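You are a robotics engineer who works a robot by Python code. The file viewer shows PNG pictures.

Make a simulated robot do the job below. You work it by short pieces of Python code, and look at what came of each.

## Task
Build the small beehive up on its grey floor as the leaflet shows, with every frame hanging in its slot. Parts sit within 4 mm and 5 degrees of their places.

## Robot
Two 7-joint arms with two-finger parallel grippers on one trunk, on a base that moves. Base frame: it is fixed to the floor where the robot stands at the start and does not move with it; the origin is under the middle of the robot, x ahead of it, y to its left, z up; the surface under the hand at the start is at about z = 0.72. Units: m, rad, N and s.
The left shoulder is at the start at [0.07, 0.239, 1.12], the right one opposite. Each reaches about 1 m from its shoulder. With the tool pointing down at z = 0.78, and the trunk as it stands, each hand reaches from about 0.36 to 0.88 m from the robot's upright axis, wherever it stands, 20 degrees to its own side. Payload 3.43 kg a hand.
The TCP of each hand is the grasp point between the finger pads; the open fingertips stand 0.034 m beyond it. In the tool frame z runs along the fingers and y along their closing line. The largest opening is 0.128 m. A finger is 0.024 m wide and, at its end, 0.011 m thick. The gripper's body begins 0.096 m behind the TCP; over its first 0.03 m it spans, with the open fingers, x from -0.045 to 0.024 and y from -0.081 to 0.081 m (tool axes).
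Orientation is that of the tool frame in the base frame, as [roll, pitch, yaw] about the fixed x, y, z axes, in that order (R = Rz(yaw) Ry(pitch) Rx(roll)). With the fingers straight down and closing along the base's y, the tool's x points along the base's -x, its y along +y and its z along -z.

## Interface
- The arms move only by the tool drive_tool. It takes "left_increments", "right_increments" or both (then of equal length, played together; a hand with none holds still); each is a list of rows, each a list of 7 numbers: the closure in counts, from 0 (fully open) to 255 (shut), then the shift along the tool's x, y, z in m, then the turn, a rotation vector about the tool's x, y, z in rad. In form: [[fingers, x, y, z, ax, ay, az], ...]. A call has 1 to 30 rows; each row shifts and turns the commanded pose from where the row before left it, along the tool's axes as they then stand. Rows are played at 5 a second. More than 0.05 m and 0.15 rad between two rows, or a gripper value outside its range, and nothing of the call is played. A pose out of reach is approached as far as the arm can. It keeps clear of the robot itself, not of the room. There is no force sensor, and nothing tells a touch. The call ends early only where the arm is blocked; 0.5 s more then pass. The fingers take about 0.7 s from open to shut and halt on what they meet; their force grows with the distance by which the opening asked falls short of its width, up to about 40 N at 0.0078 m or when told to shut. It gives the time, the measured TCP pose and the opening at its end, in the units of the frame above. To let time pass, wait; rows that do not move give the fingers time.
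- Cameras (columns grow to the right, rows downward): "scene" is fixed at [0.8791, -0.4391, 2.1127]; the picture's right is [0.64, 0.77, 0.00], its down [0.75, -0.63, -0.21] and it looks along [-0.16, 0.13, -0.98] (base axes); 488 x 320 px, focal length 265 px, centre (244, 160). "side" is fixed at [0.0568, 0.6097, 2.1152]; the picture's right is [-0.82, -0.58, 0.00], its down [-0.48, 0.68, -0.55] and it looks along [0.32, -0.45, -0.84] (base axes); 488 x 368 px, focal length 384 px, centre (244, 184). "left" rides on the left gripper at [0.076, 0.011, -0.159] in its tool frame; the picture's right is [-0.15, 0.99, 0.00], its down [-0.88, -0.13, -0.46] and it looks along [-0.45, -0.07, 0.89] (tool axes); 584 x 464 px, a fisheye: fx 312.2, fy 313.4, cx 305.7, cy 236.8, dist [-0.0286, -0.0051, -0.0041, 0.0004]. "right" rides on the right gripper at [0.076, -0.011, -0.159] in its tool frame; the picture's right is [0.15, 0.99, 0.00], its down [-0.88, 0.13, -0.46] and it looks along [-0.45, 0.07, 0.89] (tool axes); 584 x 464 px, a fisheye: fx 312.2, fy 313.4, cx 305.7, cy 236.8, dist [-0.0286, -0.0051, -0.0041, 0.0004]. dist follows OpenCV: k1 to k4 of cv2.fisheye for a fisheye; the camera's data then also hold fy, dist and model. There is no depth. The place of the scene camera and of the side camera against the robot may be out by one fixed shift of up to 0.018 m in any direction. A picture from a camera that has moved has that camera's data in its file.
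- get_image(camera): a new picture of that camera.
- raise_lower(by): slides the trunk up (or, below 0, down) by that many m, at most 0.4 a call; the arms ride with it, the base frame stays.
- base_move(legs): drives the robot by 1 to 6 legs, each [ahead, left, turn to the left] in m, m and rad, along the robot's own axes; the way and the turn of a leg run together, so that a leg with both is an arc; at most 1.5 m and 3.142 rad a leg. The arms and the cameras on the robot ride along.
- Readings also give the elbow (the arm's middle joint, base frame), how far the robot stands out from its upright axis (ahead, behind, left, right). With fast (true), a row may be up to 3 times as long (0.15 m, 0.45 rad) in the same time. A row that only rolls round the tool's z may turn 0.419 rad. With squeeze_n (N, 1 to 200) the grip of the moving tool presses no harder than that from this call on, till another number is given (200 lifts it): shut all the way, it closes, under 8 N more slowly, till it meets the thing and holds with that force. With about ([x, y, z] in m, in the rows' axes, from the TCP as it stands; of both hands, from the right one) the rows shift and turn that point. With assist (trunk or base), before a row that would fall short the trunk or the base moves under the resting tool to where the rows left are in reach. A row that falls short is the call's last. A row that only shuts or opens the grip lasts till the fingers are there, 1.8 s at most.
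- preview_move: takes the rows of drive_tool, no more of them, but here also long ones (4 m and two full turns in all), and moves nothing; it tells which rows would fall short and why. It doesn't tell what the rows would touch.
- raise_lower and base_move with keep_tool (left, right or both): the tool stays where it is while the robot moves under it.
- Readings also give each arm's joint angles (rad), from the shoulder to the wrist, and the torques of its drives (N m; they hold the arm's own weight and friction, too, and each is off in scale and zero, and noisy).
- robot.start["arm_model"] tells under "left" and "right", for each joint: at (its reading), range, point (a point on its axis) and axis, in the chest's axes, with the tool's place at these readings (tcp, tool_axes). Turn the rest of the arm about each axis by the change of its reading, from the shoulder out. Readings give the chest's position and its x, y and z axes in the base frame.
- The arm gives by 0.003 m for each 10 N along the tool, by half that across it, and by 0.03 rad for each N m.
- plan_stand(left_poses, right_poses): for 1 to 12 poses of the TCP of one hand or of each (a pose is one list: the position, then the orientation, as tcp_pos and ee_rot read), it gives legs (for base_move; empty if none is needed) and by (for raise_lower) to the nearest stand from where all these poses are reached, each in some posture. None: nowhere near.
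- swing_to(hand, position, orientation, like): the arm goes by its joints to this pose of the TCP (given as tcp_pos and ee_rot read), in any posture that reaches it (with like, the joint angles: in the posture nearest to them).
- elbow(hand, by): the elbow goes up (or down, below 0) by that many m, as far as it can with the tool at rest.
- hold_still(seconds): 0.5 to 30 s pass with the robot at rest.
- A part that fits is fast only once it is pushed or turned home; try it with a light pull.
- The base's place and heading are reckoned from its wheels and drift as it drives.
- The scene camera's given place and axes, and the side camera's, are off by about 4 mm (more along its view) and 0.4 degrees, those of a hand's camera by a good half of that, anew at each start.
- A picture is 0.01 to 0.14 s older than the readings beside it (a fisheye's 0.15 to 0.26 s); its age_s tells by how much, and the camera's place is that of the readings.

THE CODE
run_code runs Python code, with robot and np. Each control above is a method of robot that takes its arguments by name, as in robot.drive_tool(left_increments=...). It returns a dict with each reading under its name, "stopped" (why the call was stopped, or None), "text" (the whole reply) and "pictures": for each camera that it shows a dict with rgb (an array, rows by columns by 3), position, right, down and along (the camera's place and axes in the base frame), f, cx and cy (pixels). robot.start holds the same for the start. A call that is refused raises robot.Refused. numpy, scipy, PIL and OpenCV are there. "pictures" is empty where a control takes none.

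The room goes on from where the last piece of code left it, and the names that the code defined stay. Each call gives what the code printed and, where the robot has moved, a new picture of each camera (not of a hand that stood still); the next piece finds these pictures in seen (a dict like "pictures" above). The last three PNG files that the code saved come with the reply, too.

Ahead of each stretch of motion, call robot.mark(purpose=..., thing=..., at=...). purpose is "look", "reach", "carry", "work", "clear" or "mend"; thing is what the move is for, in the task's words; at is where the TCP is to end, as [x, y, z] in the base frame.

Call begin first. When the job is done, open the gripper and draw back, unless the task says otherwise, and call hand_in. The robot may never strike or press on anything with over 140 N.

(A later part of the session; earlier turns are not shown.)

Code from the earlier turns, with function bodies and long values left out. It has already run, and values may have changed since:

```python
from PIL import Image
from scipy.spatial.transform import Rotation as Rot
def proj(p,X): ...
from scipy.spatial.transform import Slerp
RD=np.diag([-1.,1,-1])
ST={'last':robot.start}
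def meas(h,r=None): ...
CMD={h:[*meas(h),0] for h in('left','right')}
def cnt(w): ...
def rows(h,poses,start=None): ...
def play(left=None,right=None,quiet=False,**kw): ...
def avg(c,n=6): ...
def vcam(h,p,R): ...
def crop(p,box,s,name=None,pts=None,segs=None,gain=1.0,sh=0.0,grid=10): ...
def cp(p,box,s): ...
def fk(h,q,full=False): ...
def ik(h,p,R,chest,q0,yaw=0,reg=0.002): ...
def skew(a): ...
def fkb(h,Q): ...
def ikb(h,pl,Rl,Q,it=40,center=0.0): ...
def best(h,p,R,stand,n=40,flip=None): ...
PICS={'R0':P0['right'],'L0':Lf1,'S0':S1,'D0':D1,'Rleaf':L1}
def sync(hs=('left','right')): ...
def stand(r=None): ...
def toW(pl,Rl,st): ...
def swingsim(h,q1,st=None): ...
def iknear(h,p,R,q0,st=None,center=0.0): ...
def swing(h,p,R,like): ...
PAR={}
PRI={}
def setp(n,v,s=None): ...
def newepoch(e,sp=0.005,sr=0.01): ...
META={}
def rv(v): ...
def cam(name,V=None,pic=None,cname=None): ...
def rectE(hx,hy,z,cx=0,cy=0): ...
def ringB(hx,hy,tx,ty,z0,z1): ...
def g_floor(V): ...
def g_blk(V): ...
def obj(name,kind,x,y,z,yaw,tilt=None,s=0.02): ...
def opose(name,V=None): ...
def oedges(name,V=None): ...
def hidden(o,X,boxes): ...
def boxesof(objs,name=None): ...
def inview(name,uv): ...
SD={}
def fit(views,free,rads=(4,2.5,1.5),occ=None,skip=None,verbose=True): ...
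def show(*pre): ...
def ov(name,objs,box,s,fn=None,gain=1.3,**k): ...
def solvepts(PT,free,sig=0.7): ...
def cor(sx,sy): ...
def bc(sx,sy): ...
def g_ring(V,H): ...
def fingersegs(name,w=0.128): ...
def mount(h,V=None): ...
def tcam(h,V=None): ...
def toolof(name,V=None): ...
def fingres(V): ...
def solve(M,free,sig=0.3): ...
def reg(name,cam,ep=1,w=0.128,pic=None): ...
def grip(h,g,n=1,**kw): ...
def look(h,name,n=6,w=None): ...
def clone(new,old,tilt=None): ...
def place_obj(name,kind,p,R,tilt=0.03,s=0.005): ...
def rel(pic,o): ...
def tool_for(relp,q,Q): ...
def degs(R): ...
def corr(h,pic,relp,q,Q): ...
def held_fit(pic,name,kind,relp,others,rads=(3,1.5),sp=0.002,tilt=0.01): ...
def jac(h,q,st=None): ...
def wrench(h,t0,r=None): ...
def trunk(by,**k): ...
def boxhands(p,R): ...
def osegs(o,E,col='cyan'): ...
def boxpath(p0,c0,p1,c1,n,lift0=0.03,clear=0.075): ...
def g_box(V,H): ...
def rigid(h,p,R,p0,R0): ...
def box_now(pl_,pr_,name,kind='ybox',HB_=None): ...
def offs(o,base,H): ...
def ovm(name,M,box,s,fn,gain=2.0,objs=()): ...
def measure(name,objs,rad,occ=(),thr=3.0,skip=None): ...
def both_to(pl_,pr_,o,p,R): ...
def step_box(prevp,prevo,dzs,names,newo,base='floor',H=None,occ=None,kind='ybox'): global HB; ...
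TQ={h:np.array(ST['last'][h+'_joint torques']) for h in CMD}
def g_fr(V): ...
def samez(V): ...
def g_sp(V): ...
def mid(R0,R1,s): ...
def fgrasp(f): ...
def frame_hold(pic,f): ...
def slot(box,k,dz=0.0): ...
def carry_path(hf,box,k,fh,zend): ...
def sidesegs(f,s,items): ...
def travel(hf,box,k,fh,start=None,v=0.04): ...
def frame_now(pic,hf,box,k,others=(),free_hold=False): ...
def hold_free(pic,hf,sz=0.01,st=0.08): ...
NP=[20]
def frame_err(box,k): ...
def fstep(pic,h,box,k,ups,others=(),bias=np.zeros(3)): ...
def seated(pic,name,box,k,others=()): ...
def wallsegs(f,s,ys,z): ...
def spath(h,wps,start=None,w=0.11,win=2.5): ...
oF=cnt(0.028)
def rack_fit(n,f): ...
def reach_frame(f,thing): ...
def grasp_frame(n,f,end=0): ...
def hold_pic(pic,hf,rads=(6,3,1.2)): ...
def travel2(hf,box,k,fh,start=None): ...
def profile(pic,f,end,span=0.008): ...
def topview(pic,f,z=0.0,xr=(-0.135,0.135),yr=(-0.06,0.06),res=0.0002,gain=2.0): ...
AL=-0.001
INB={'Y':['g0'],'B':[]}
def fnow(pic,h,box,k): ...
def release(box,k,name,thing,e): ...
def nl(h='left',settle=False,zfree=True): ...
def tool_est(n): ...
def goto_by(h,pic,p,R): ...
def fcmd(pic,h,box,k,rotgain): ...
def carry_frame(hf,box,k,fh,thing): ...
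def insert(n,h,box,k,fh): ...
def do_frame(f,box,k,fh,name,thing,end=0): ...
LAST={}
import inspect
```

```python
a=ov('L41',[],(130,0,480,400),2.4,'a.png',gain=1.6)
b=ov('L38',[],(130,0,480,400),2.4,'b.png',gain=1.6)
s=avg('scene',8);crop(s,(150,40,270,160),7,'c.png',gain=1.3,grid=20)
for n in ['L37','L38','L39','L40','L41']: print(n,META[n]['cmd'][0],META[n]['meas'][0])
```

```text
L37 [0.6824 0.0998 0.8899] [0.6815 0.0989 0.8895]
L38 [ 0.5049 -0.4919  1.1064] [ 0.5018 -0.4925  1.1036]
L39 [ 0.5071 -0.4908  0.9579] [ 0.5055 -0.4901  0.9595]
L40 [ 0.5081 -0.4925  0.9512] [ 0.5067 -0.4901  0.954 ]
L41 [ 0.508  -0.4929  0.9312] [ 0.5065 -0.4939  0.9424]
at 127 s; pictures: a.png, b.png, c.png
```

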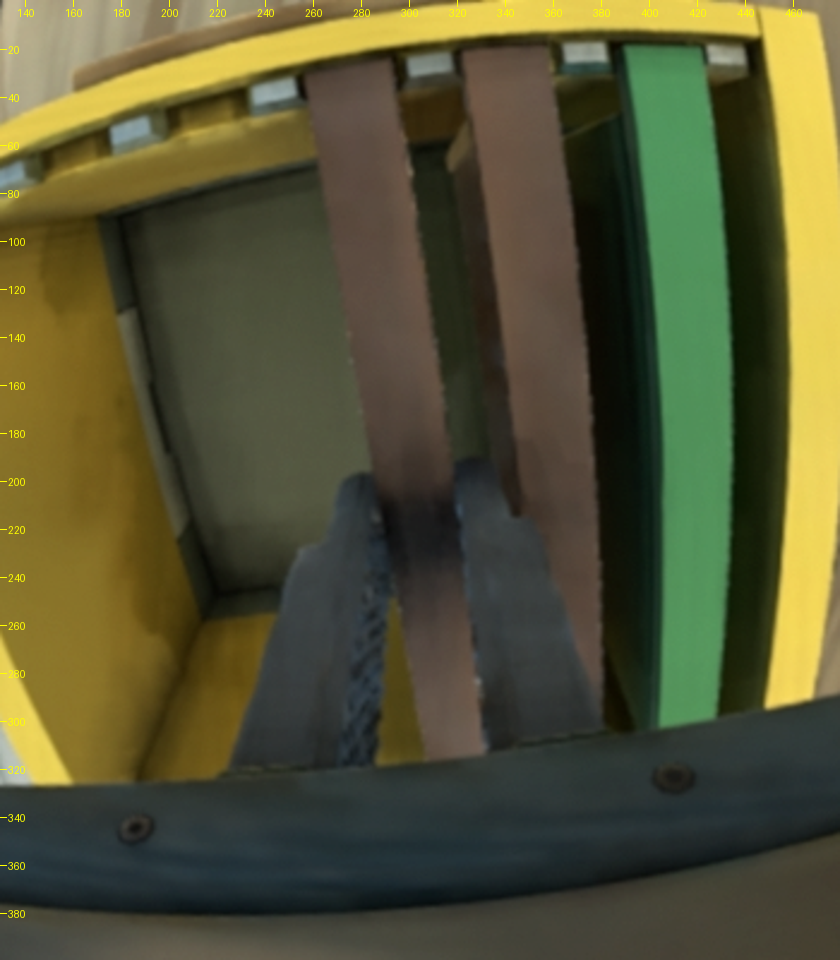

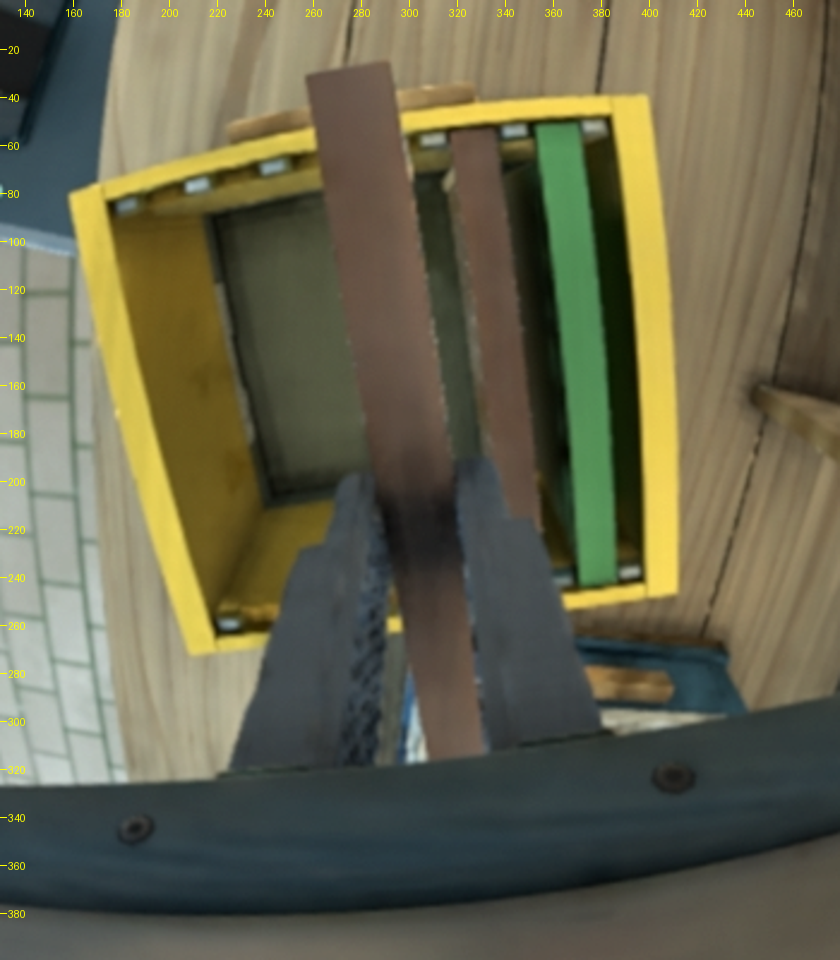

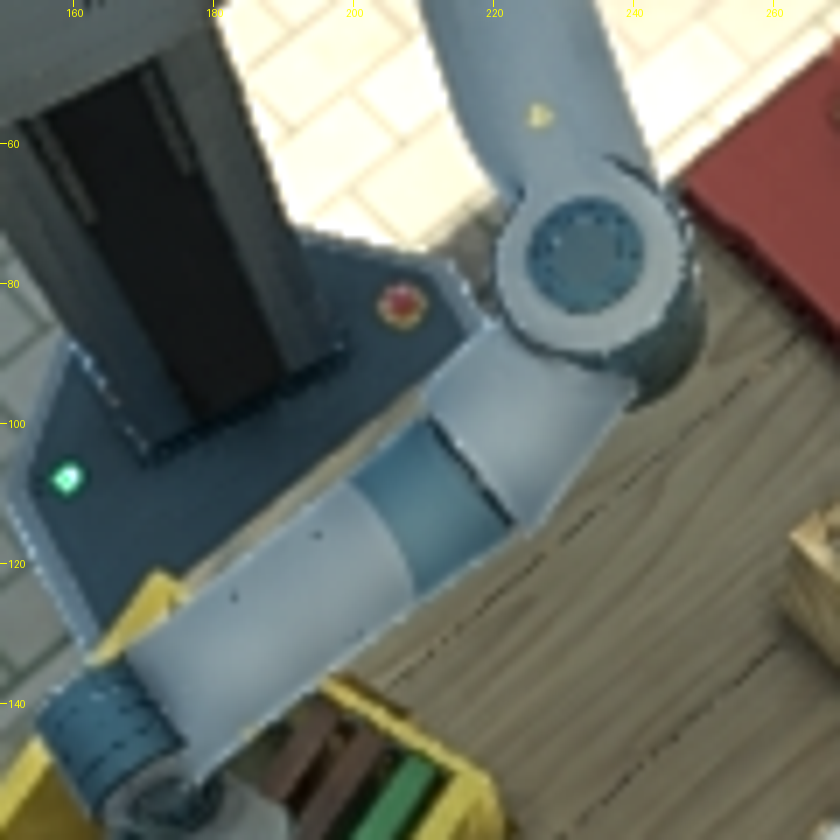

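```python
s=cam(None,pic=avg('scene',16),cname='scene');d=cam(None,pic=avg('side',16),cname='side')
q,Q=slot('Y',2,-0.005)
print(proj(s,q+Q@[0.116,0,0]),proj(s,q-Q@[0.116,0,0]),proj(d,q+Q@[0.116,0,0]),proj(d,q-Q@[0.116,0,0]))
u,v=proj(s,q).astype(int);crop(s,(u-45,v-45,u+45,v+45),10,'a.png',gain=1.5,sh=0.8,grid=10)
u,v=proj(d,q).astype(int);crop(d,(u-50,v-50,u+50,v+50),9,'b.png',gain=1.5,sh=0.8,grid=10)
Image.fromarray(np.hstack([ov(n,[],(240,0,350,330),3,gain=1.8) for n in ('L37','L38','L41')])).save('c.png')
```

```text
[168.0189 181.2826] [197.2717 139.3721] [313.4009  90.3644] [301.5076 128.5224]
at 127 s; pictures: a.png, b.png, c.png
```

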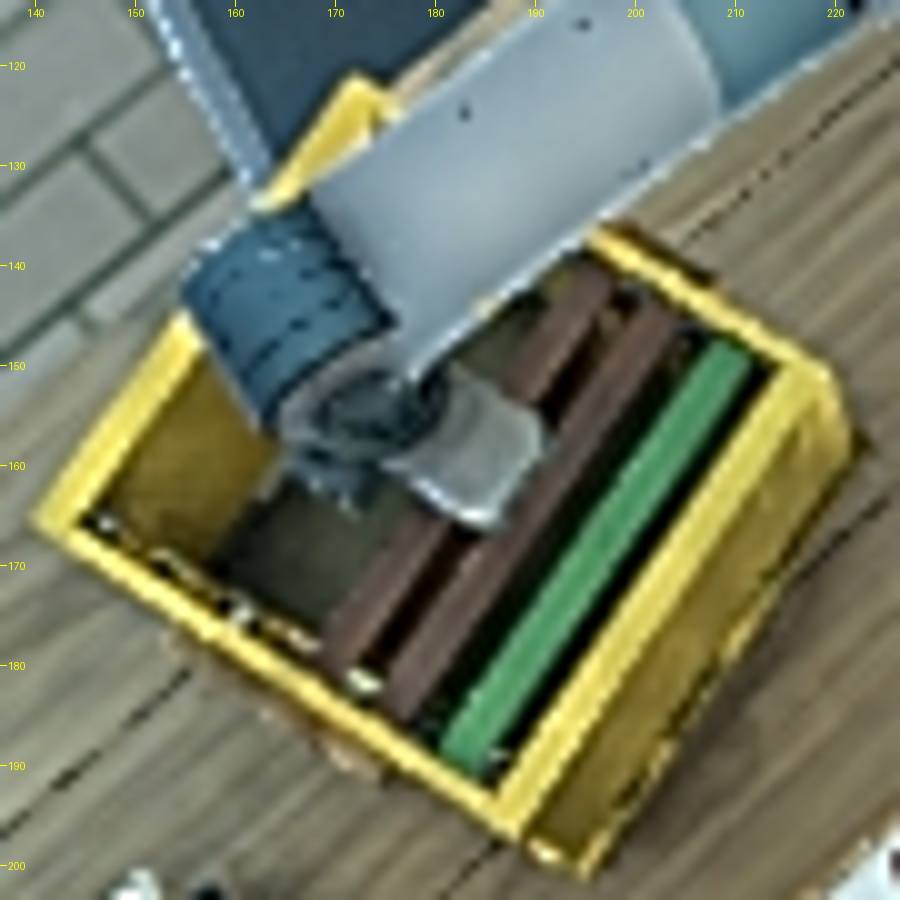

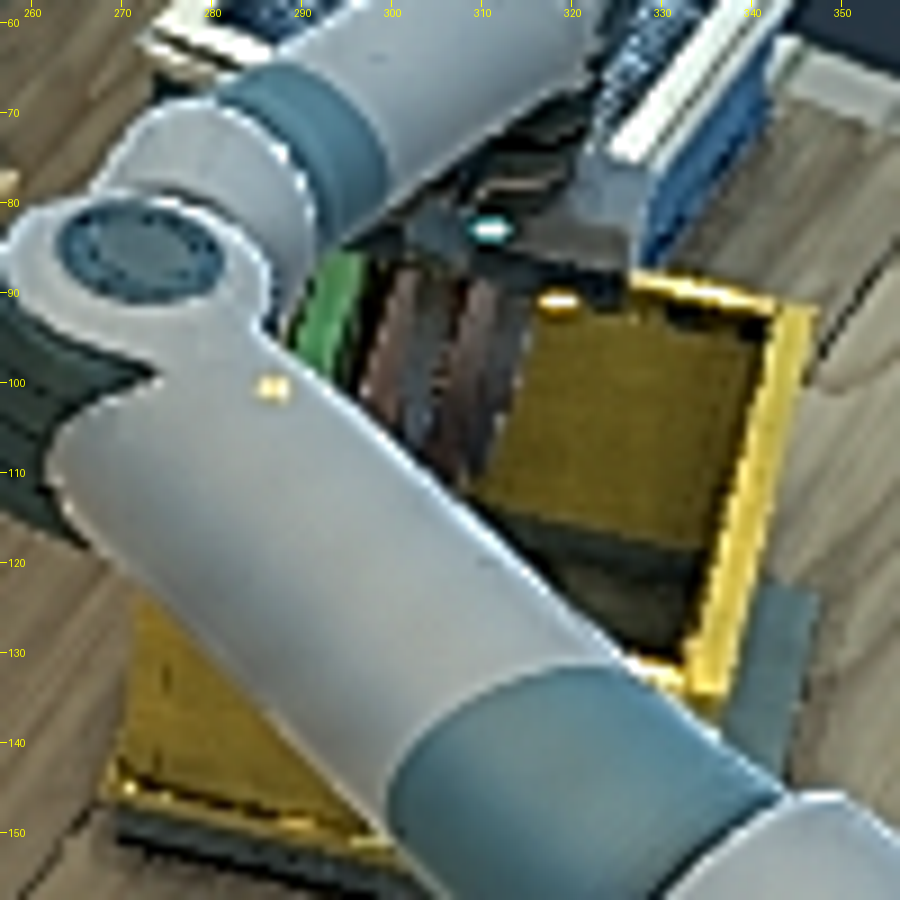

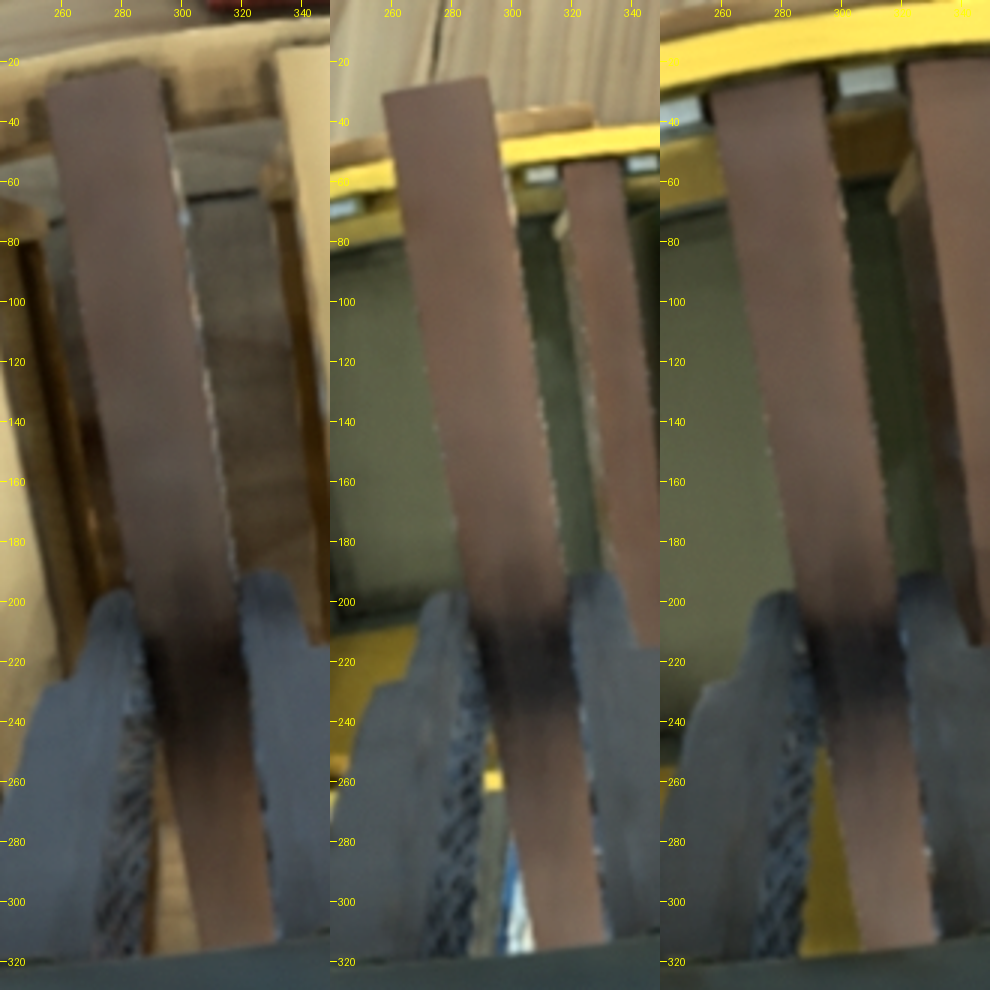

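```python
Image.fromarray(np.hstack([ov(n,[],(240,0,350,330),2.4,gain=1.8) for n in ('L17','L18','L19','L20','L22')])).save('a.png')
Image.fromarray(np.hstack([ov(n,[],(240,0,350,330),2.4,gain=1.8) for n in ('L28','L29','L30','L31','L32')])).save('b.png')
Image.fromarray(np.hstack([ov(n,[],(240,0,350,330),2.4,gain=1.8) for n in ('L37','L38','L39','L40','L41')])).save('c.png')
def endpx(n):
    G=PICS[n]['rgb'].astype(float)
    pr=G[8:45,270:282].mean(1);d=np.linalg.norm(pr[2:]-pr[:-2],axis=1);k=d.argmax()
    return 8+1+k+0.5*(d[k-1]-d[min(k+1,len(d)-1)])/(d[k-1]-2*d[k]+d[min(k+1,len(d)-1)])
def band(n):
    G=PICS[n]['rgb'].astype(float).sum(2)
    ys=np.arange(180,275);pr=np.array([G[y,int(302+(y-200)*0.13)-4:int(302+(y-200)*0.13)+5].mean() for y in ys])
    base=np.interp(ys,[185,270],[pr[:10].mean(),pr[-10:].mean()]);dk=np.clip(1-pr/base,0,None)**2
    return (dk*ys).sum()/dk.sum()
for n in 'L17 L18 L19 L20 L21 L22 L28 L29 L30 L31 L32 L33 L37 L38 L39 L40 L41'.split(): print(n,round(endpx(n),2),round(band(n),1))
```

```text
L17 20.76 229.4
L18 24.1 228.6
L19 26.97 225.4
L20 26.68 225.8
L21 26.63 226.0
L22 26.64 225.5
L28 18.37 226.3
L29 29.67 224.1
L30 29.82 226.2
L31 24.33 226.7
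L32 16.73 226.6
L33 24.92 227.8
L37 19.69 227.7
L38 27.44 222.2
L39 11.2 222.2
L40 17.72 222.4
L41 21.77 222.2
at 127 s; pictures: a.png, b.png, c.png
```

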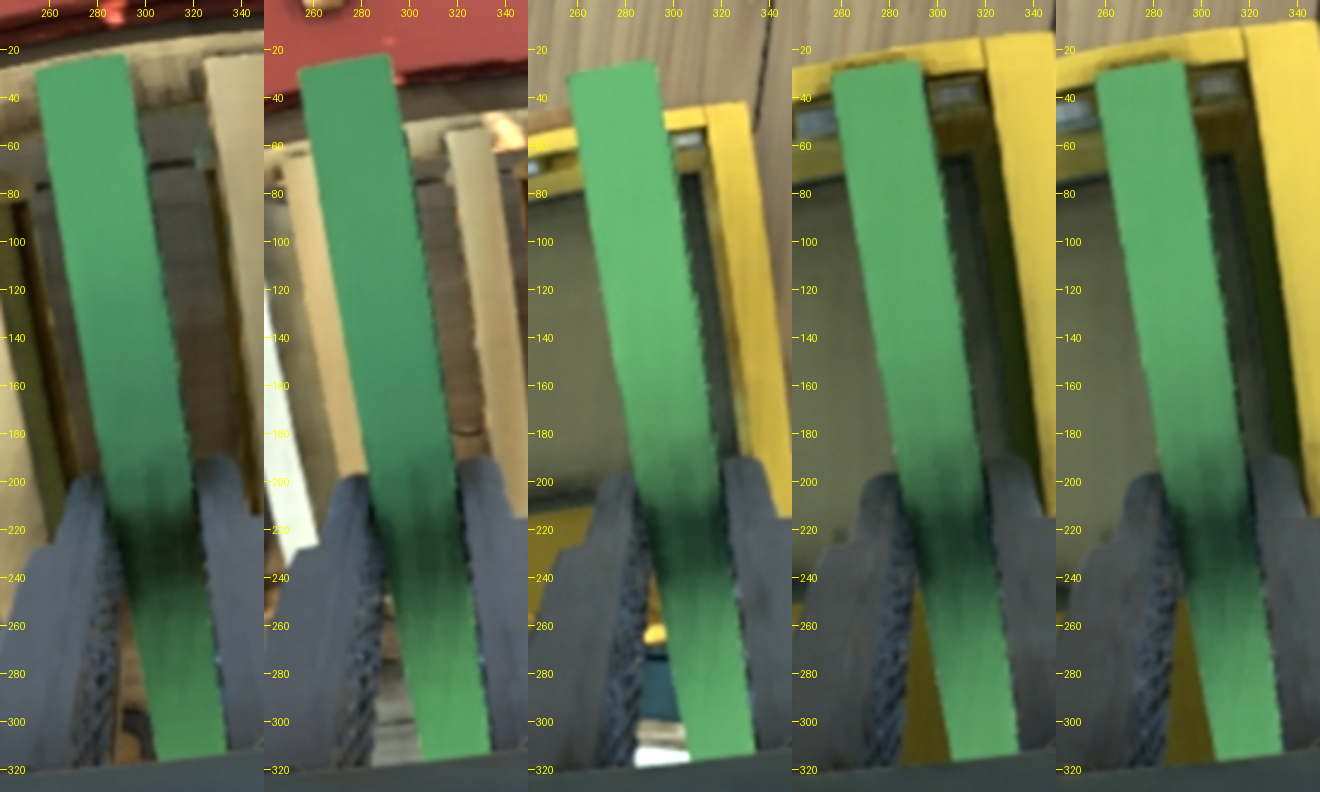

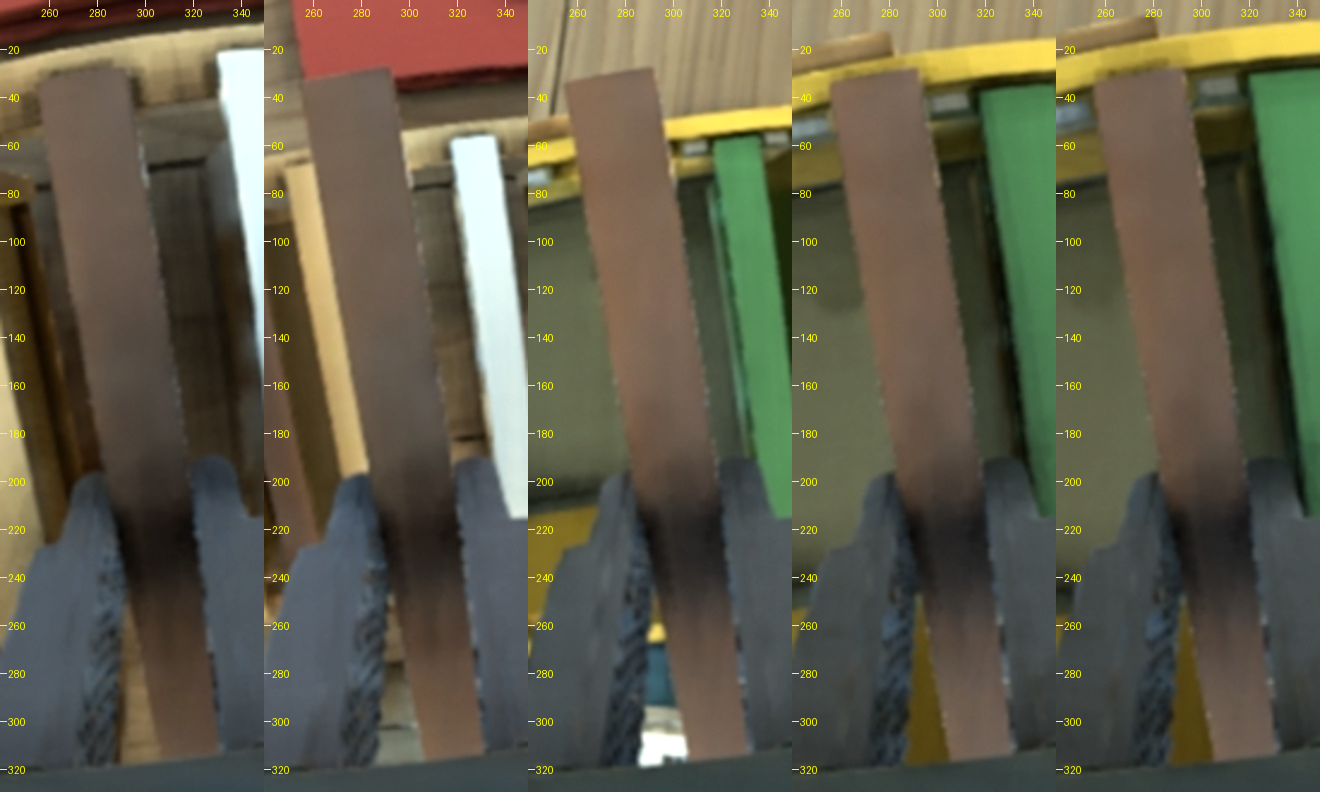

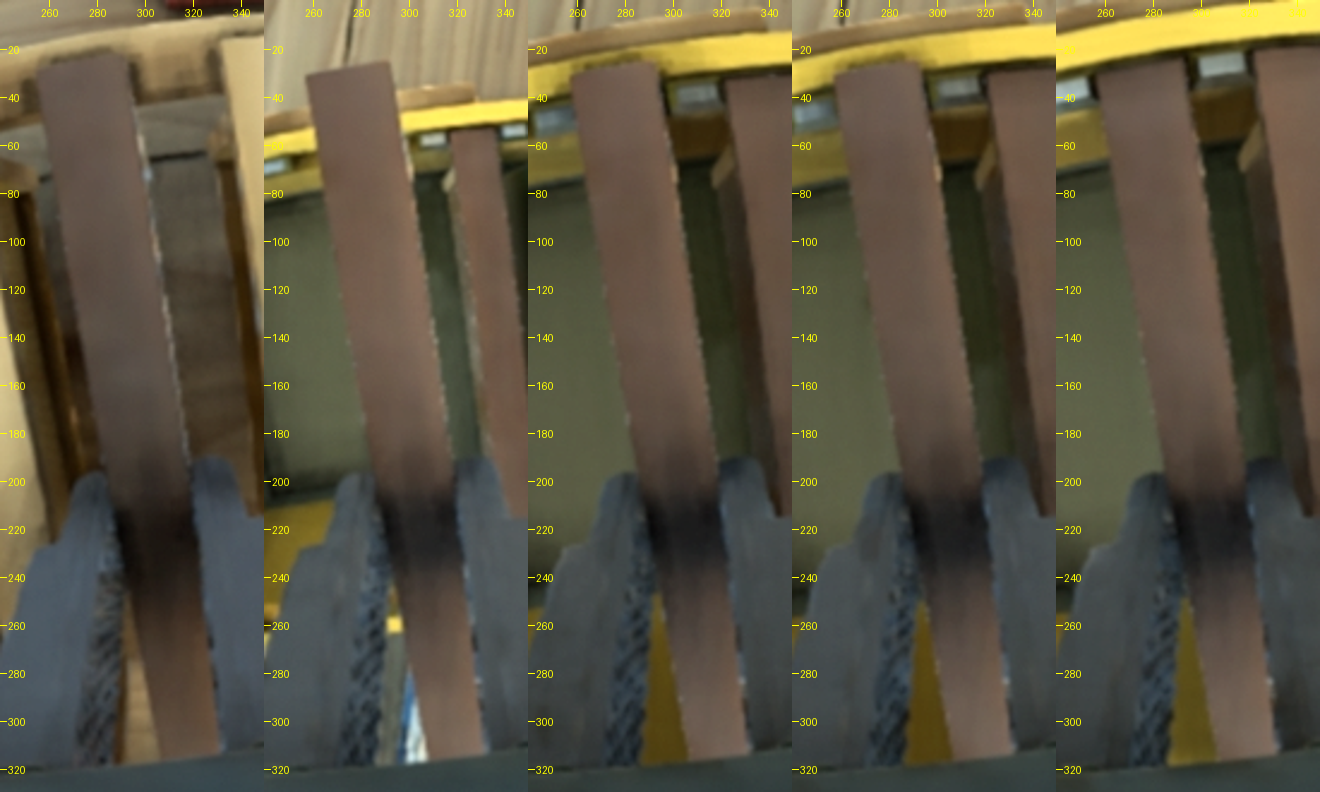

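```python
crop(s,(0,0,488,320),3,'a.png',gain=1.1,sh=0.5,grid=40)
crop(d,(0,0,488,368),3,'b.png',gain=1.1,sh=0.5,grid=40)
Image.fromarray(np.hstack([np.array(ov(n,[],(0,0,584,464),1.3,gain=1.3)) for n in ('L18','L38')])).save('c.png')
```

```text
at 127 s; pictures: a.png, b.png, c.png
```

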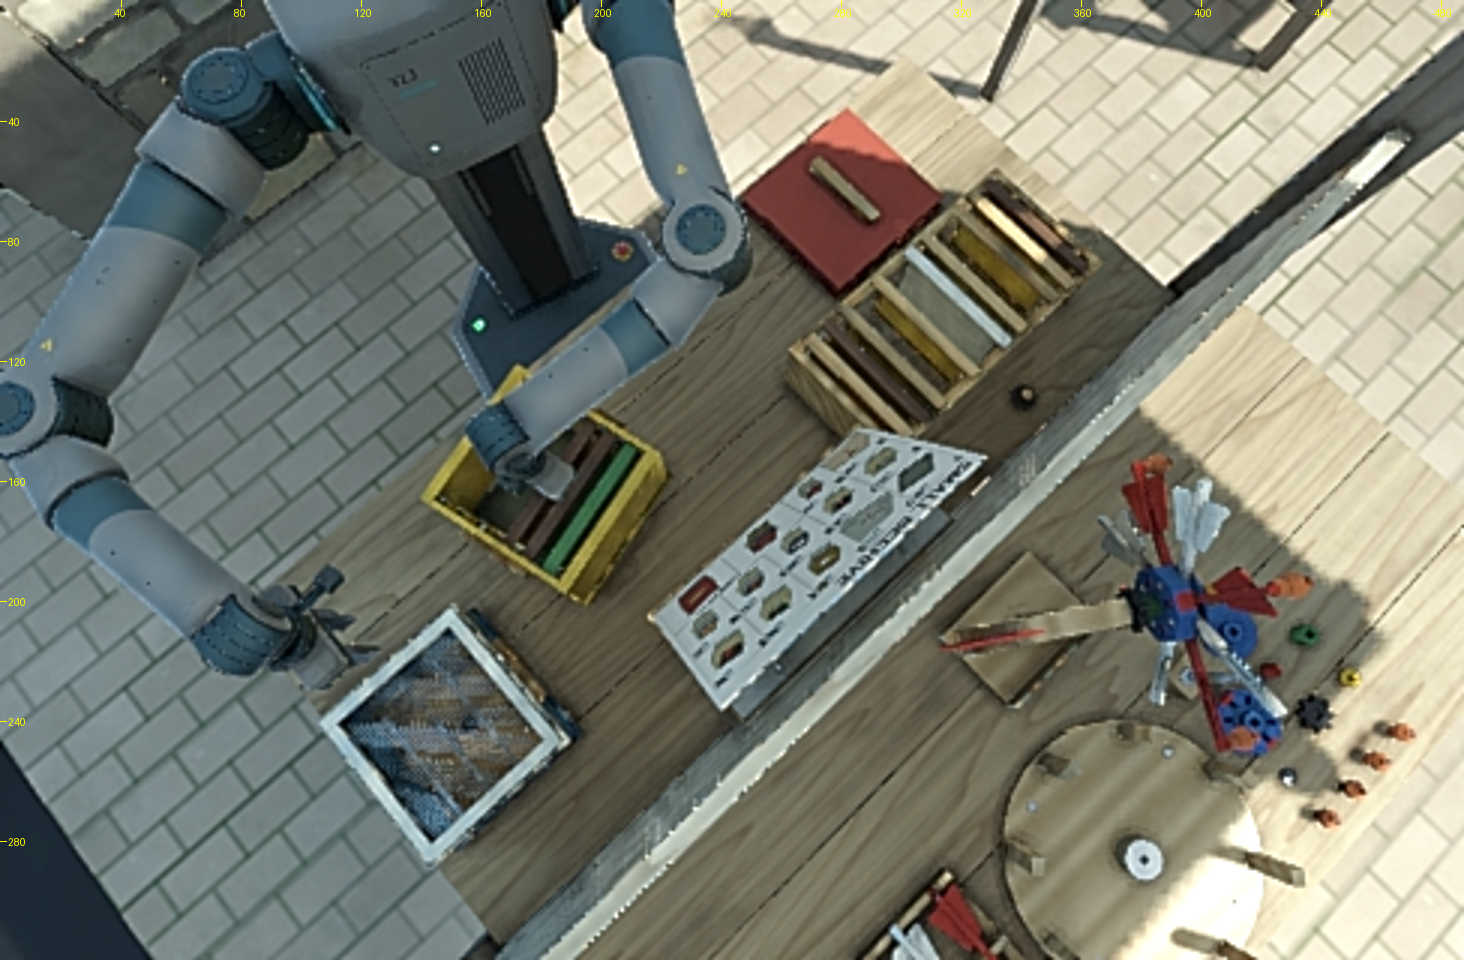

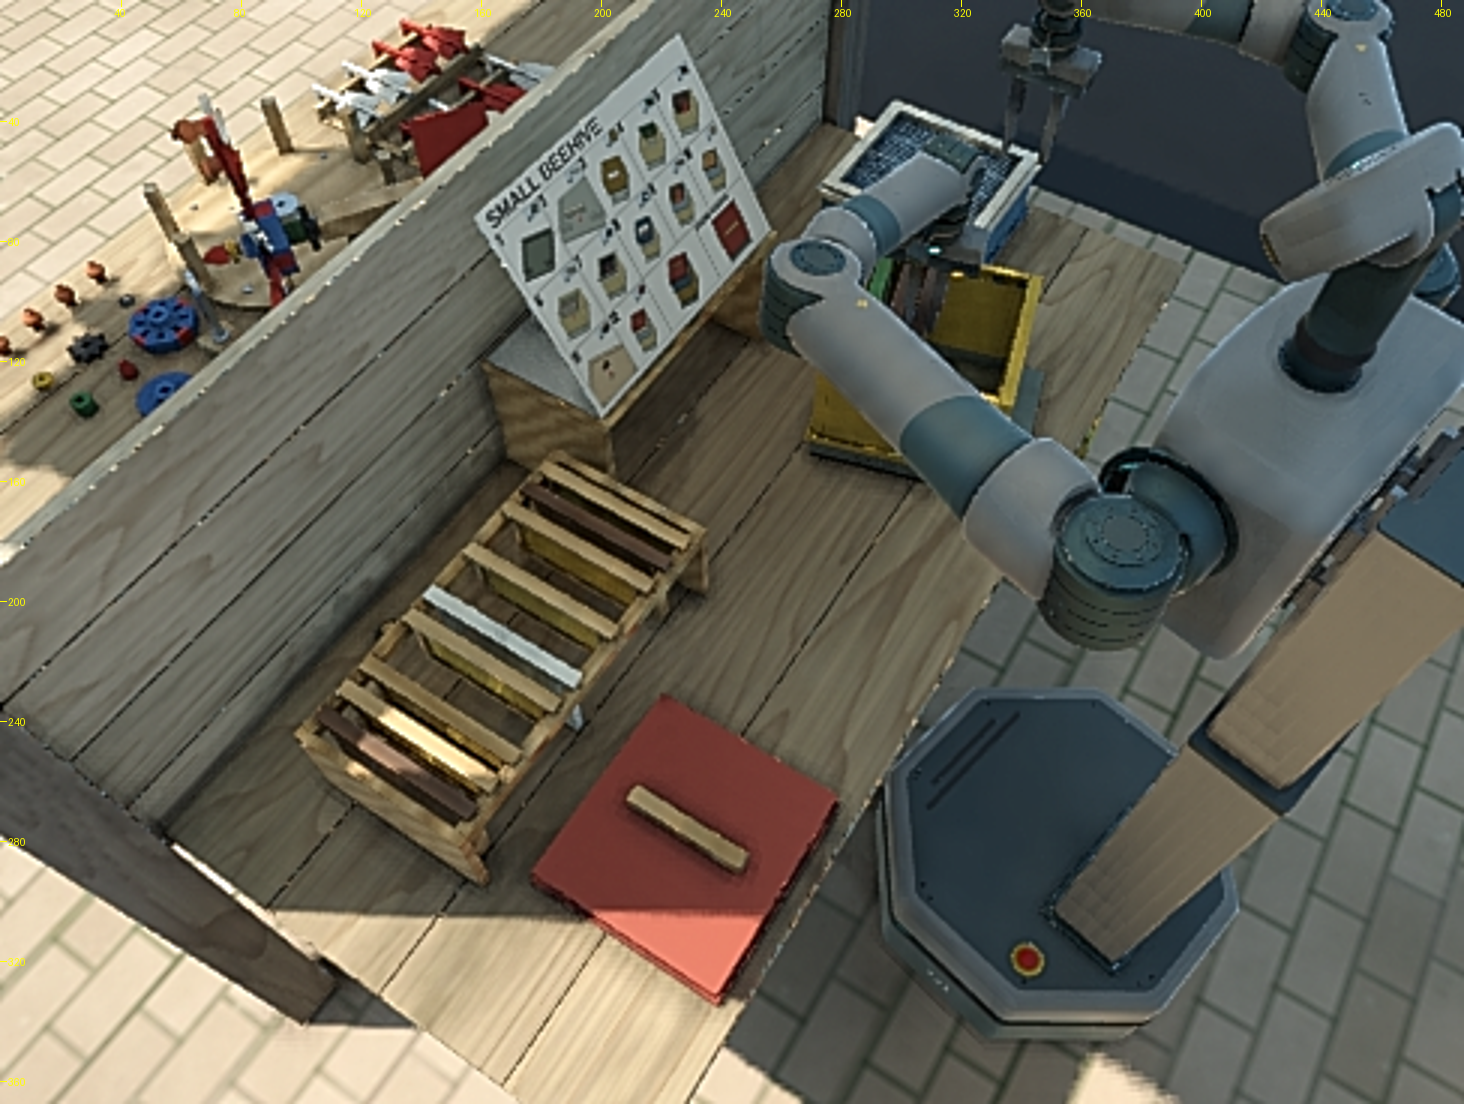

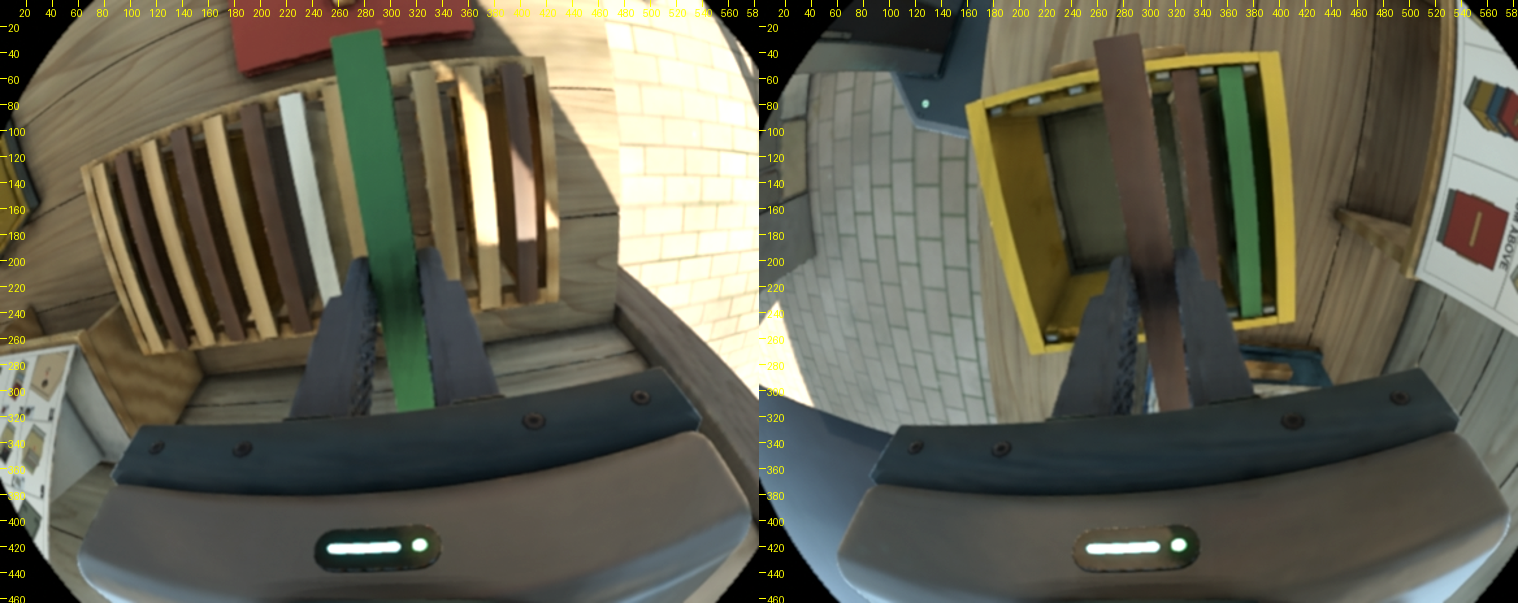

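```python
import linecache
me=inspect.getsourcefile(play) or play.__code__.co_filename;print(me)
pre=me[:5]
cells=[k for k in linecache.cache if k.startswith(pre) and k.endswith(me[-1]) and ('code' in k or 'piece' in k or k.startswith('<'))]
print(len(cells),cells[:5])
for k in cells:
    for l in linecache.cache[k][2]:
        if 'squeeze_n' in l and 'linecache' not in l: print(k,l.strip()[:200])
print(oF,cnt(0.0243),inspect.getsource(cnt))
```

```text
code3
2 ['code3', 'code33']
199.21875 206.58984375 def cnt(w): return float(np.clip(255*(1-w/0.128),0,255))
at 127 s; pictures: none, as the robot has not moved
```

```python
def hold_z(pic,hf,sx=0.0004,sz=0.008,rads=(5,3,1.2),verbose=True):
    """the bar keeps its length-wise place in the fingers but may have slid down"""
    p,R=toolof(pic);place_obj('hf','fr',p+R@hf[0],R@hf[1],0.0005,0.0003)
    a=opose('hf')[0];PRI['hf.x']=(a[0],sx);PRI['hf.y']=(a[1],sx);PRI['hf.z']=(a[2],sz);PRI['hf.c']=(PAR['hf.c'],0.003)
    for rad in rads:
        M=[m for m in measure(pic,['hf'],rad) if m[2]==3]+[m for m in measure(pic,['hf'],min(rad,2)) if m[2]!=3]
        solve(M,['hf.'])
    h=rel(pic,'hf')
    if verbose: print(pic,'hold',(h[0]*1e3).round(1),degs(h[1]@RD.T),'sd z',round(SD['hf.z']*1e3,1))
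    return h
def hold0(pic,f):
    p,R=toolof(pic);z=p[2]-PAR[f+'.z']
    return hold_pic(pic,(np.array([0.001,0.0005,z]),RD.copy()))
for g,f,ps in (('L17','f8',['L18','L19','L20']),('L28','f5',['L29','L30','L31']),('L37','f3',['L38','L39','L41'])):
    h=hold0(g,f)
    for n in ps: hold_z(n,h);hold_free(n,h,st=0.0005)
    print()
```

```text
L17 hold [ 4.8  0.  21. ] [ 0.    0.   -0.01]
L18 hold [ 4.8 -0.1 21. ] [-0.   -0.    0.05] sd z 1.7
L18 hold [ 1.9 -0.   8.3] [-0.   -0.    0.09] sd z 1.1 tilt 0.0
L19 hold [ 4.3 -0.3 26.5] [-0.   -0.    0.15] sd z 1.6
L19 hold [ 1.2  0.  13.1] [-0.   -0.    0.06] sd z 1.2 tilt 0.0
L20 hold [ 4.1 -0.2 14.6] [ 0.   -0.    0.16] sd z 1.0
L20 hold [ 3.6 -0.1 13.2] [-0.    0.    0.21] sd z 1.1 tilt 0.0

L28 hold [0.7 0.3 6.9] [ 0.    0.   -0.03]
L29 hold [-0.1 -0.5 14.7] [ 0.   -0.   -0.12] sd z 1.1
L29 hold [0.7 0.6 6.2] [ 0.    0.   -0.19] sd z 1.3 tilt 0.0
L30 hold [-0.5 -0.1 12.4] [ 0.  -0.  -0.1] sd z 1.1
L30 hold [0.7 0.4 6.7] [ 0.    0.   -0.13] sd z 1.1 tilt 0.0
L31 hold [1.  0.2 4.9] [-0.    0.    0.11] sd z 0.9
L31 hold [1.3 0.1 6.2] [-0.    0.    0.22] sd z 1.1 tilt 0.0

L37 hold [4.2 0.4 8.1] [0.   0.   0.02]
L38 hold [ 5.   0.6 13. ] [-0.    0.    0.06] sd z 1.0
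L38 hold [ 4.2  0.4 15.9] [0.   0.   0.01] sd z 1.3 tilt 0.0
L39 hold [ 4.7  0.4 11.9] [-0.    0.    0.15] sd z 1.1
L39 hold [ 5.6  0.2 15.2] [-0.   -0.    0.27] sd z 1.3 tilt 0.0
L41 hold [ 4.7  0.2 14.3] [0.   0.   0.13] sd z 1.0
L41 hold [ 5.2 -0.  16.6] [0.   0.   0.18] sd z 1.3 tilt 0.0
at 127 s; pictures: none, as the robot has not moved
```

```python
def hold_w(pic,hf):
    """height of the bar in the fingers from its width alone"""
    p,R=toolof(pic);place_obj('hf','fr',p+R@hf[0],R@hf[1],0.0005,0.002)
    PRI['hf.z']=(PAR['hf.z'],0.01);PRI['hf.c']=(PAR['hf.c'],0.01)
    for rad in (3,2,1.2): solve([m for m in measure(pic,['hf'],rad) if m[2] in (0,2)],['hf.'])
    return rel(pic,'hf')
def hold2(pic,hf,zb=0.0):
    h=hold_w(pic,hf);dz=h[0][2]-zb-hf[0][2]
    z=hf[0][2]+(dz if dz>0.002 else 0.3*dz)
    print(pic,'slide by width',round(dz*1e3,1))
    return hold_pic(pic,(np.array([hf[0][0],h[0][1],z]),h[1]))
h2=hold2('L38',LAST['hf']);e,ro=fnow('L41',h2,'Y',2)
p0,R0,_=CMD['left']
robot.mark(purpose='clear',thing='dark brood frame',at=(p0+[0,0,0.07]).tolist())
r=play(left=[(p0+[0,0,0.005],R0,255),(p0+[0,0,0.009],R0,255)],quiet=True)
print(wrench('left',TQ['left']),meas('left')[0])
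n=release('Y',2,'g2','dark brood frame',e)
ov(n,[],(130,0,480,330),2.8,'a.png',gain=1.6)
```

```text
L38 slide by width 7.5
L38 hold [ 1.7  0.5 15.7] [-0.03 -0.14 -0.  ]
L41 off (across,along,up) [-0.2 -0.2 -4.9] rot [-0.7  -0.15  0.11] w 0.0191
[-1.91  0.51  1.93 -1.07 -0.48 -0.07] [ 0.5066 -0.4939  0.9424]
at 130 s; pictures: scene, left, side, a.png
```

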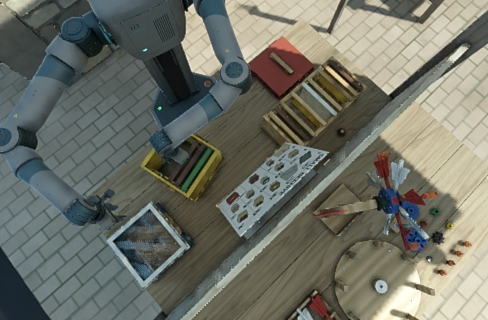

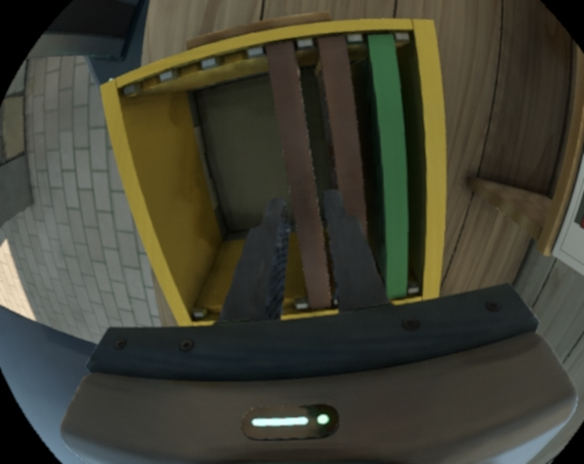

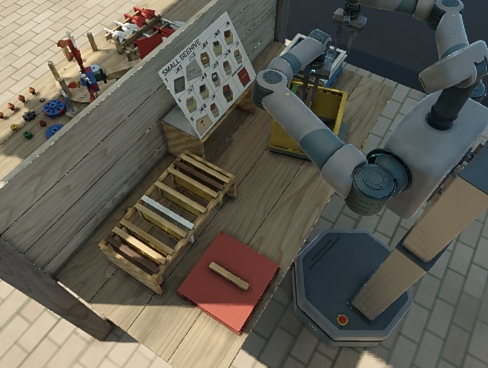

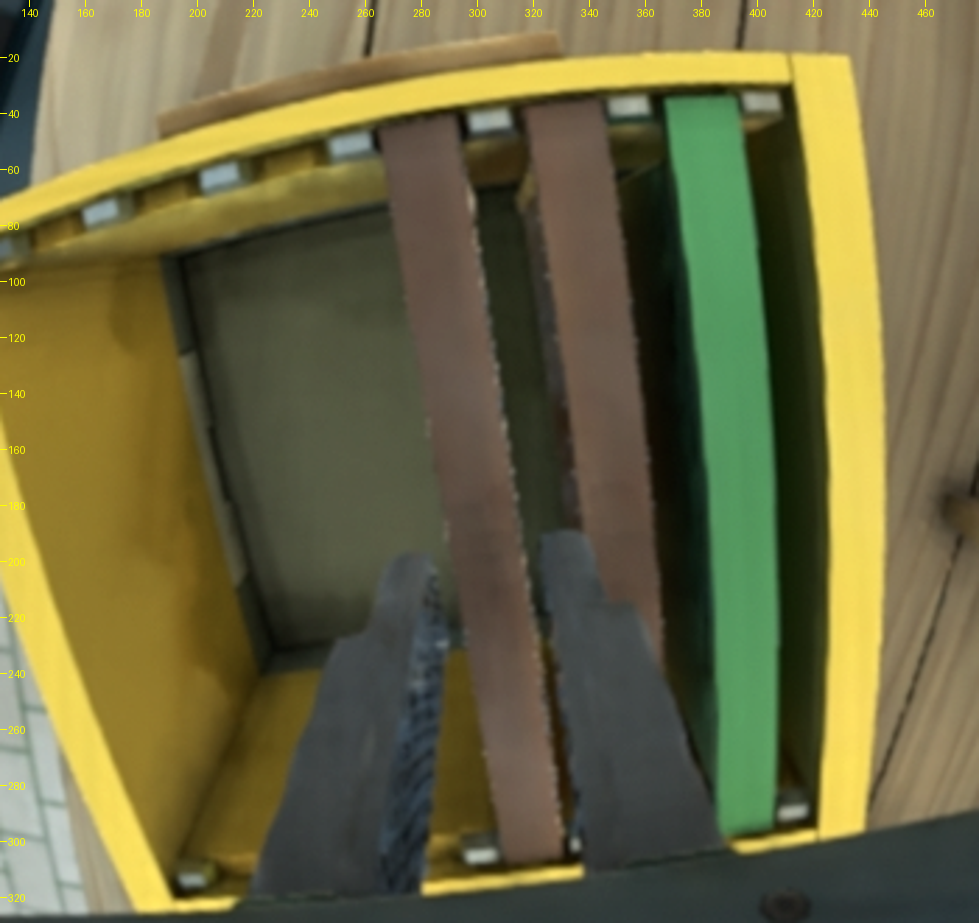

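```python
from scipy.ndimage import gaussian_filter1d
def gpath(h,wps,v=0.035,w=0.11,ramp=(4,4),round_=0.05,start=None,nmax=30):
    """rounded corners, cosine ramps; wps: (pos,R,grip)"""
    p0,R0,g0=start or CMD[h];K=[(np.array(p0),R0,g0)]+[(np.array(p,float),R,g) for p,R,g in wps]
    L=[max(np.linalg.norm(b[0]-a[0]),Rot.from_matrix(a[1].T@b[1]).magnitude()*v/w,1e-5) for a,b in zip(K,K[1:])]
    S=np.r_[0,np.cumsum(L)];T=S[-1];sl=Slerp(S,Rot.from_matrix([k[1] for k in K]));PP=np.array([k[0] for k in K]);G=[k[2] for k in K]
    n=min(nmax,int(np.ceil(T/v+0.5*(ramp[0]+ramp[1]))));t=np.linspace(0,n,n*20+1)
    sp=np.minimum(0.5-0.5*np.cos(np.pi*np.clip(t/max(ramp[0],1e-6),0,1)),0.5-0.5*np.cos(np.pi*np.clip((n-t)/max(ramp[1],1e-6),0,1)))
    s=np.r_[0,np.cumsum(0.5*(sp[1:]+sp[:-1]))];s=(s/s[-1]*T)[20::20];out=[];k=np.linspace(-1,1,21);wk=1-np.abs(k)+1e-6
    for si in s:
        b=max(0,min(round_,si,T-si));ss=np.clip(si+b*k,0,T)
        out.append((np.array([np.average(np.interp(ss,S,PP[:,i]),weights=wk) for i in range(3)]),sl(ss).mean(wk).as_matrix(),float(G[min(len(G)-1,np.searchsorted(S,max(si-1e-7,1e-7)))])))
    return out
def steps(h,pl,start=None):
    a=np.array(rows(h,pl,start));return len(pl),np.linalg.norm(a[:,1:4],axis=1).max().round(4),np.linalg.norm(a[:,4:],axis=1).max().round(3)
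def carry_frame(hf,box,k,fh,thing):
    p0,R0,_=CMD['left'];q,Q=slot(box,k);tp,tR=tool_for(hf,q,Q)
    robot.mark(purpose='carry',thing=thing,at=tp.tolist())
    zc=p0[2]+fh+0.04
    play(left=gpath('left',[(np.r_[p0[:2],zc],R0,255)],v=0.035,ramp=(2,3)),quiet=True);n0=nl();h=hold2(n0,hf,LAST.get('zb',0));LAST['nlift']=n0
    if ST['last']['left_grip_width']<0.011 or h[0][2]>0.02: return n0,h
    zt=max(tp[2]+fh+0.032,zc);zt1=0.5*(zc+zt)
    if p0[1]>0.12: w=[([0.60,min(0.06,p0[1]-0.1),zt1],mid(R0,tR,0.27),255)]
    else: w=[([0.585,p0[1]-0.06,zt1],mid(R0,tR,0.12),255)]
    w+=[([min(0.565,0.5*(0.56+tp[0])),-0.24,zt],mid(R0,tR,0.66),255),(np.r_[tp[:2],zt-0.006],tR,255)]
    pl=gpath('left',w,v=0.034,ramp=(6,5),round_=0.08);print(steps('left',pl))
    r=play(left=pl,quiet=True);print('width',r['left_grip_width'],'stopped',r['stopped'])
    n=nl();return n,hold2(n,hf,LAST.get('zb',0))
def insert(n,h,box,k,fh):
    fnow(n,h,box,k);cp_,cR=fcmd(n,h,box,k,0.6)
    c0=CMD['left'][0];cp_[:2]=c0[:2]+0.7*(cp_[:2]-c0[:2])
    r=play(left=spath('left',[(cp_+[0,0,fh+0.002],cR,255,0.02),(cp_+[0,0,0.018],cR,255,0.032)],win=2),quiet=True);n=nl(settle=True)
    e,ro=fnow(n,h,box,k);hw=hold_w(n,h);print('z in hand by width',round((hw[0][2]-LAST.get('zb',0))*1e3,1),'used',round(h[0][2]*1e3,1))
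    if hw[0][2]-LAST.get('zb',0)-h[0][2]>0.003: return n,e,None,1
    for up in(0.0145,0.013,0.0125):
        if abs(e[0])<0.0011 and abs(e[1])<0.001 and abs(ro[2])<0.005: break
        cp_,cR=fcmd(n,h,box,k,0.7 if abs(ro[2])>0.004 or np.abs(ro).max()>0.01 else 0)
        r=play(left=[(cp_+[0,0,up],cR,255)],quiet=True);n=nl(settle=True);e,ro=fnow(n,h,box,k)
    TQ['left']=np.array(ST['last']['left_joint torques'])
    p0,R0,_=CMD['left'];d=e[2]+0.005;sh=-0.6*opose(box)[1]@[e[0],e[1],0]
    m=int(np.ceil(d/0.006))
    r=play(left=[(p0+sh-[0,0,d*s],R0,255) for s in np.linspace(0,1,m+1)[1:]],quiet=True);n=nl(settle=True);e,ro=fnow(n,h,box,k)
    F=wrench('left',TQ['left']);hs=hold_pic(n,h,rads=(2,1.2));print('F',F,'shift in hand',((hs[0]-h[0])*1e3).round(1))
    return n,e,F,np.abs(hs[0]-h[0]).max()
def release(box,k,name,thing,e):
    p0,R0,_=CMD['left'];oR=cnt(ST['last']['left_grip_width']+0.0052)
    robot.mark(purpose='clear',thing=thing,at=(p0+[0,0,0.06]).tolist())
    grip('left',oR,quiet=True)
    play(left=spath('left',[(p0+[0,0,0.062],R0,oR,0.025)],win=1),quiet=True);n=nl()
    q,Q=slot(box,k,-0.005);place_obj(name,'fr',q+opose(box)[1]@[e[0],e[1],0],Q,None,0.002);INB[box].append(name)
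    return n
def do_frame(f,box,k,fh,name,thing,end=0,wr=(0.0175,0.0225)):
    n=reach_frame(f,thing);out=grasp_frame(n,f,end)
    if out is None: print('grasp blocked');return
    ng,hf=out;LAST.update(hf=hf,ng=ng,zb=0.0)
    if not wr[0]<ST['last']['left_grip_width']<wr[1]: print('odd width');return
    print('z by width at grasp',round(hold_w(ng,hf)[0][2]*1e3,1))
    rest_frame(hf,box,k,fh,name,thing)
def rest_frame(hf,box,k,fh,name,thing):
    n,h1=carry_frame(hf,box,k,fh,thing);LAST.update(n=n,h=h1)
    B=(150,0,430,330);ims=[ov(n,[],B,1.8,gain=1.6)]
    if CMD['left'][0][1]<-0.3 and ST['last']['left_grip_width']>0.017 and abs(h1[0][0]-hf[0][0])<0.005:
        n2,e,F,sh=insert(n,h1,box,k,fh);ims.append(ov(n2,[],B,1.8,gain=1.6));LAST.update(n=n2,e=e)
        if e[2]<-0.003 and sh<0.0013: ims.append(ov(release(box,k,name,thing,e),[],B,1.8,gain=1.6))
        else: print('NOT RELEASED')
    else: print('NOT INSERTED')
    Image.fromarray(np.hstack(ims)).save('a.png')
FD=0.003
do_frame('f1','Y',3,0.149,'g3','dark brood frame')
```

```text
L43 f1 moved [-0.4  0.3  0. ] yaw 2.54
corr [ -0.2  -0.4 -39.6] [ 0.12 -0.09  0.08]
down F [ 2.9  -3.03 -1.13  0.75  0.69  0.07] z err -0.4
width 0.0194
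hold [-1.   0.3  3.7] [0.25 0.01 0.15]
z by width at grasp 3.1
L45 slide by width 6.8
L45 hold [ 0.4 -0.3 10.5] [0.25 0.01 0.12]
(24, np.float64(0.0324), np.float64(0.105))
width 0.0194 stopped None
L46 slide by width -0.3
L46 hold [-1.1  0.4  3.6] [0.25 0.01 0.12]
L46 off (across,along,up) [ -1.2   1.  174.9] rot [ 0.05 -0.23  0.08] w 0.0194
L47 off (across,along,up) [-0.3  1.9 18. ] rot [ 0.02 -0.25  0.11] w 0.0194
z in hand by width 3.6 used 3.6
L48 off (across,along,up) [-1.3  0.7 14.7] rot [ 0.   -0.21  0.13] w 0.0194
L49 off (across,along,up) [-0.8  0.1 13.3] rot [-0.03 -0.25  0.1 ] w 0.0194
L50 off (across,along,up) [ 0.2  0.  -3.9] rot [-0.01 -0.13  0.09] w 0.0194
L50 hold [-1.9  0.2  3.6] [0.25 0.01 0.19]
F [ 1.12  0.32  7.47  0.71  0.55 -0.11] shift in hand [-0.8 -0.2  0. ]
at 152 s; pictures: scene, left, side, a.png
```

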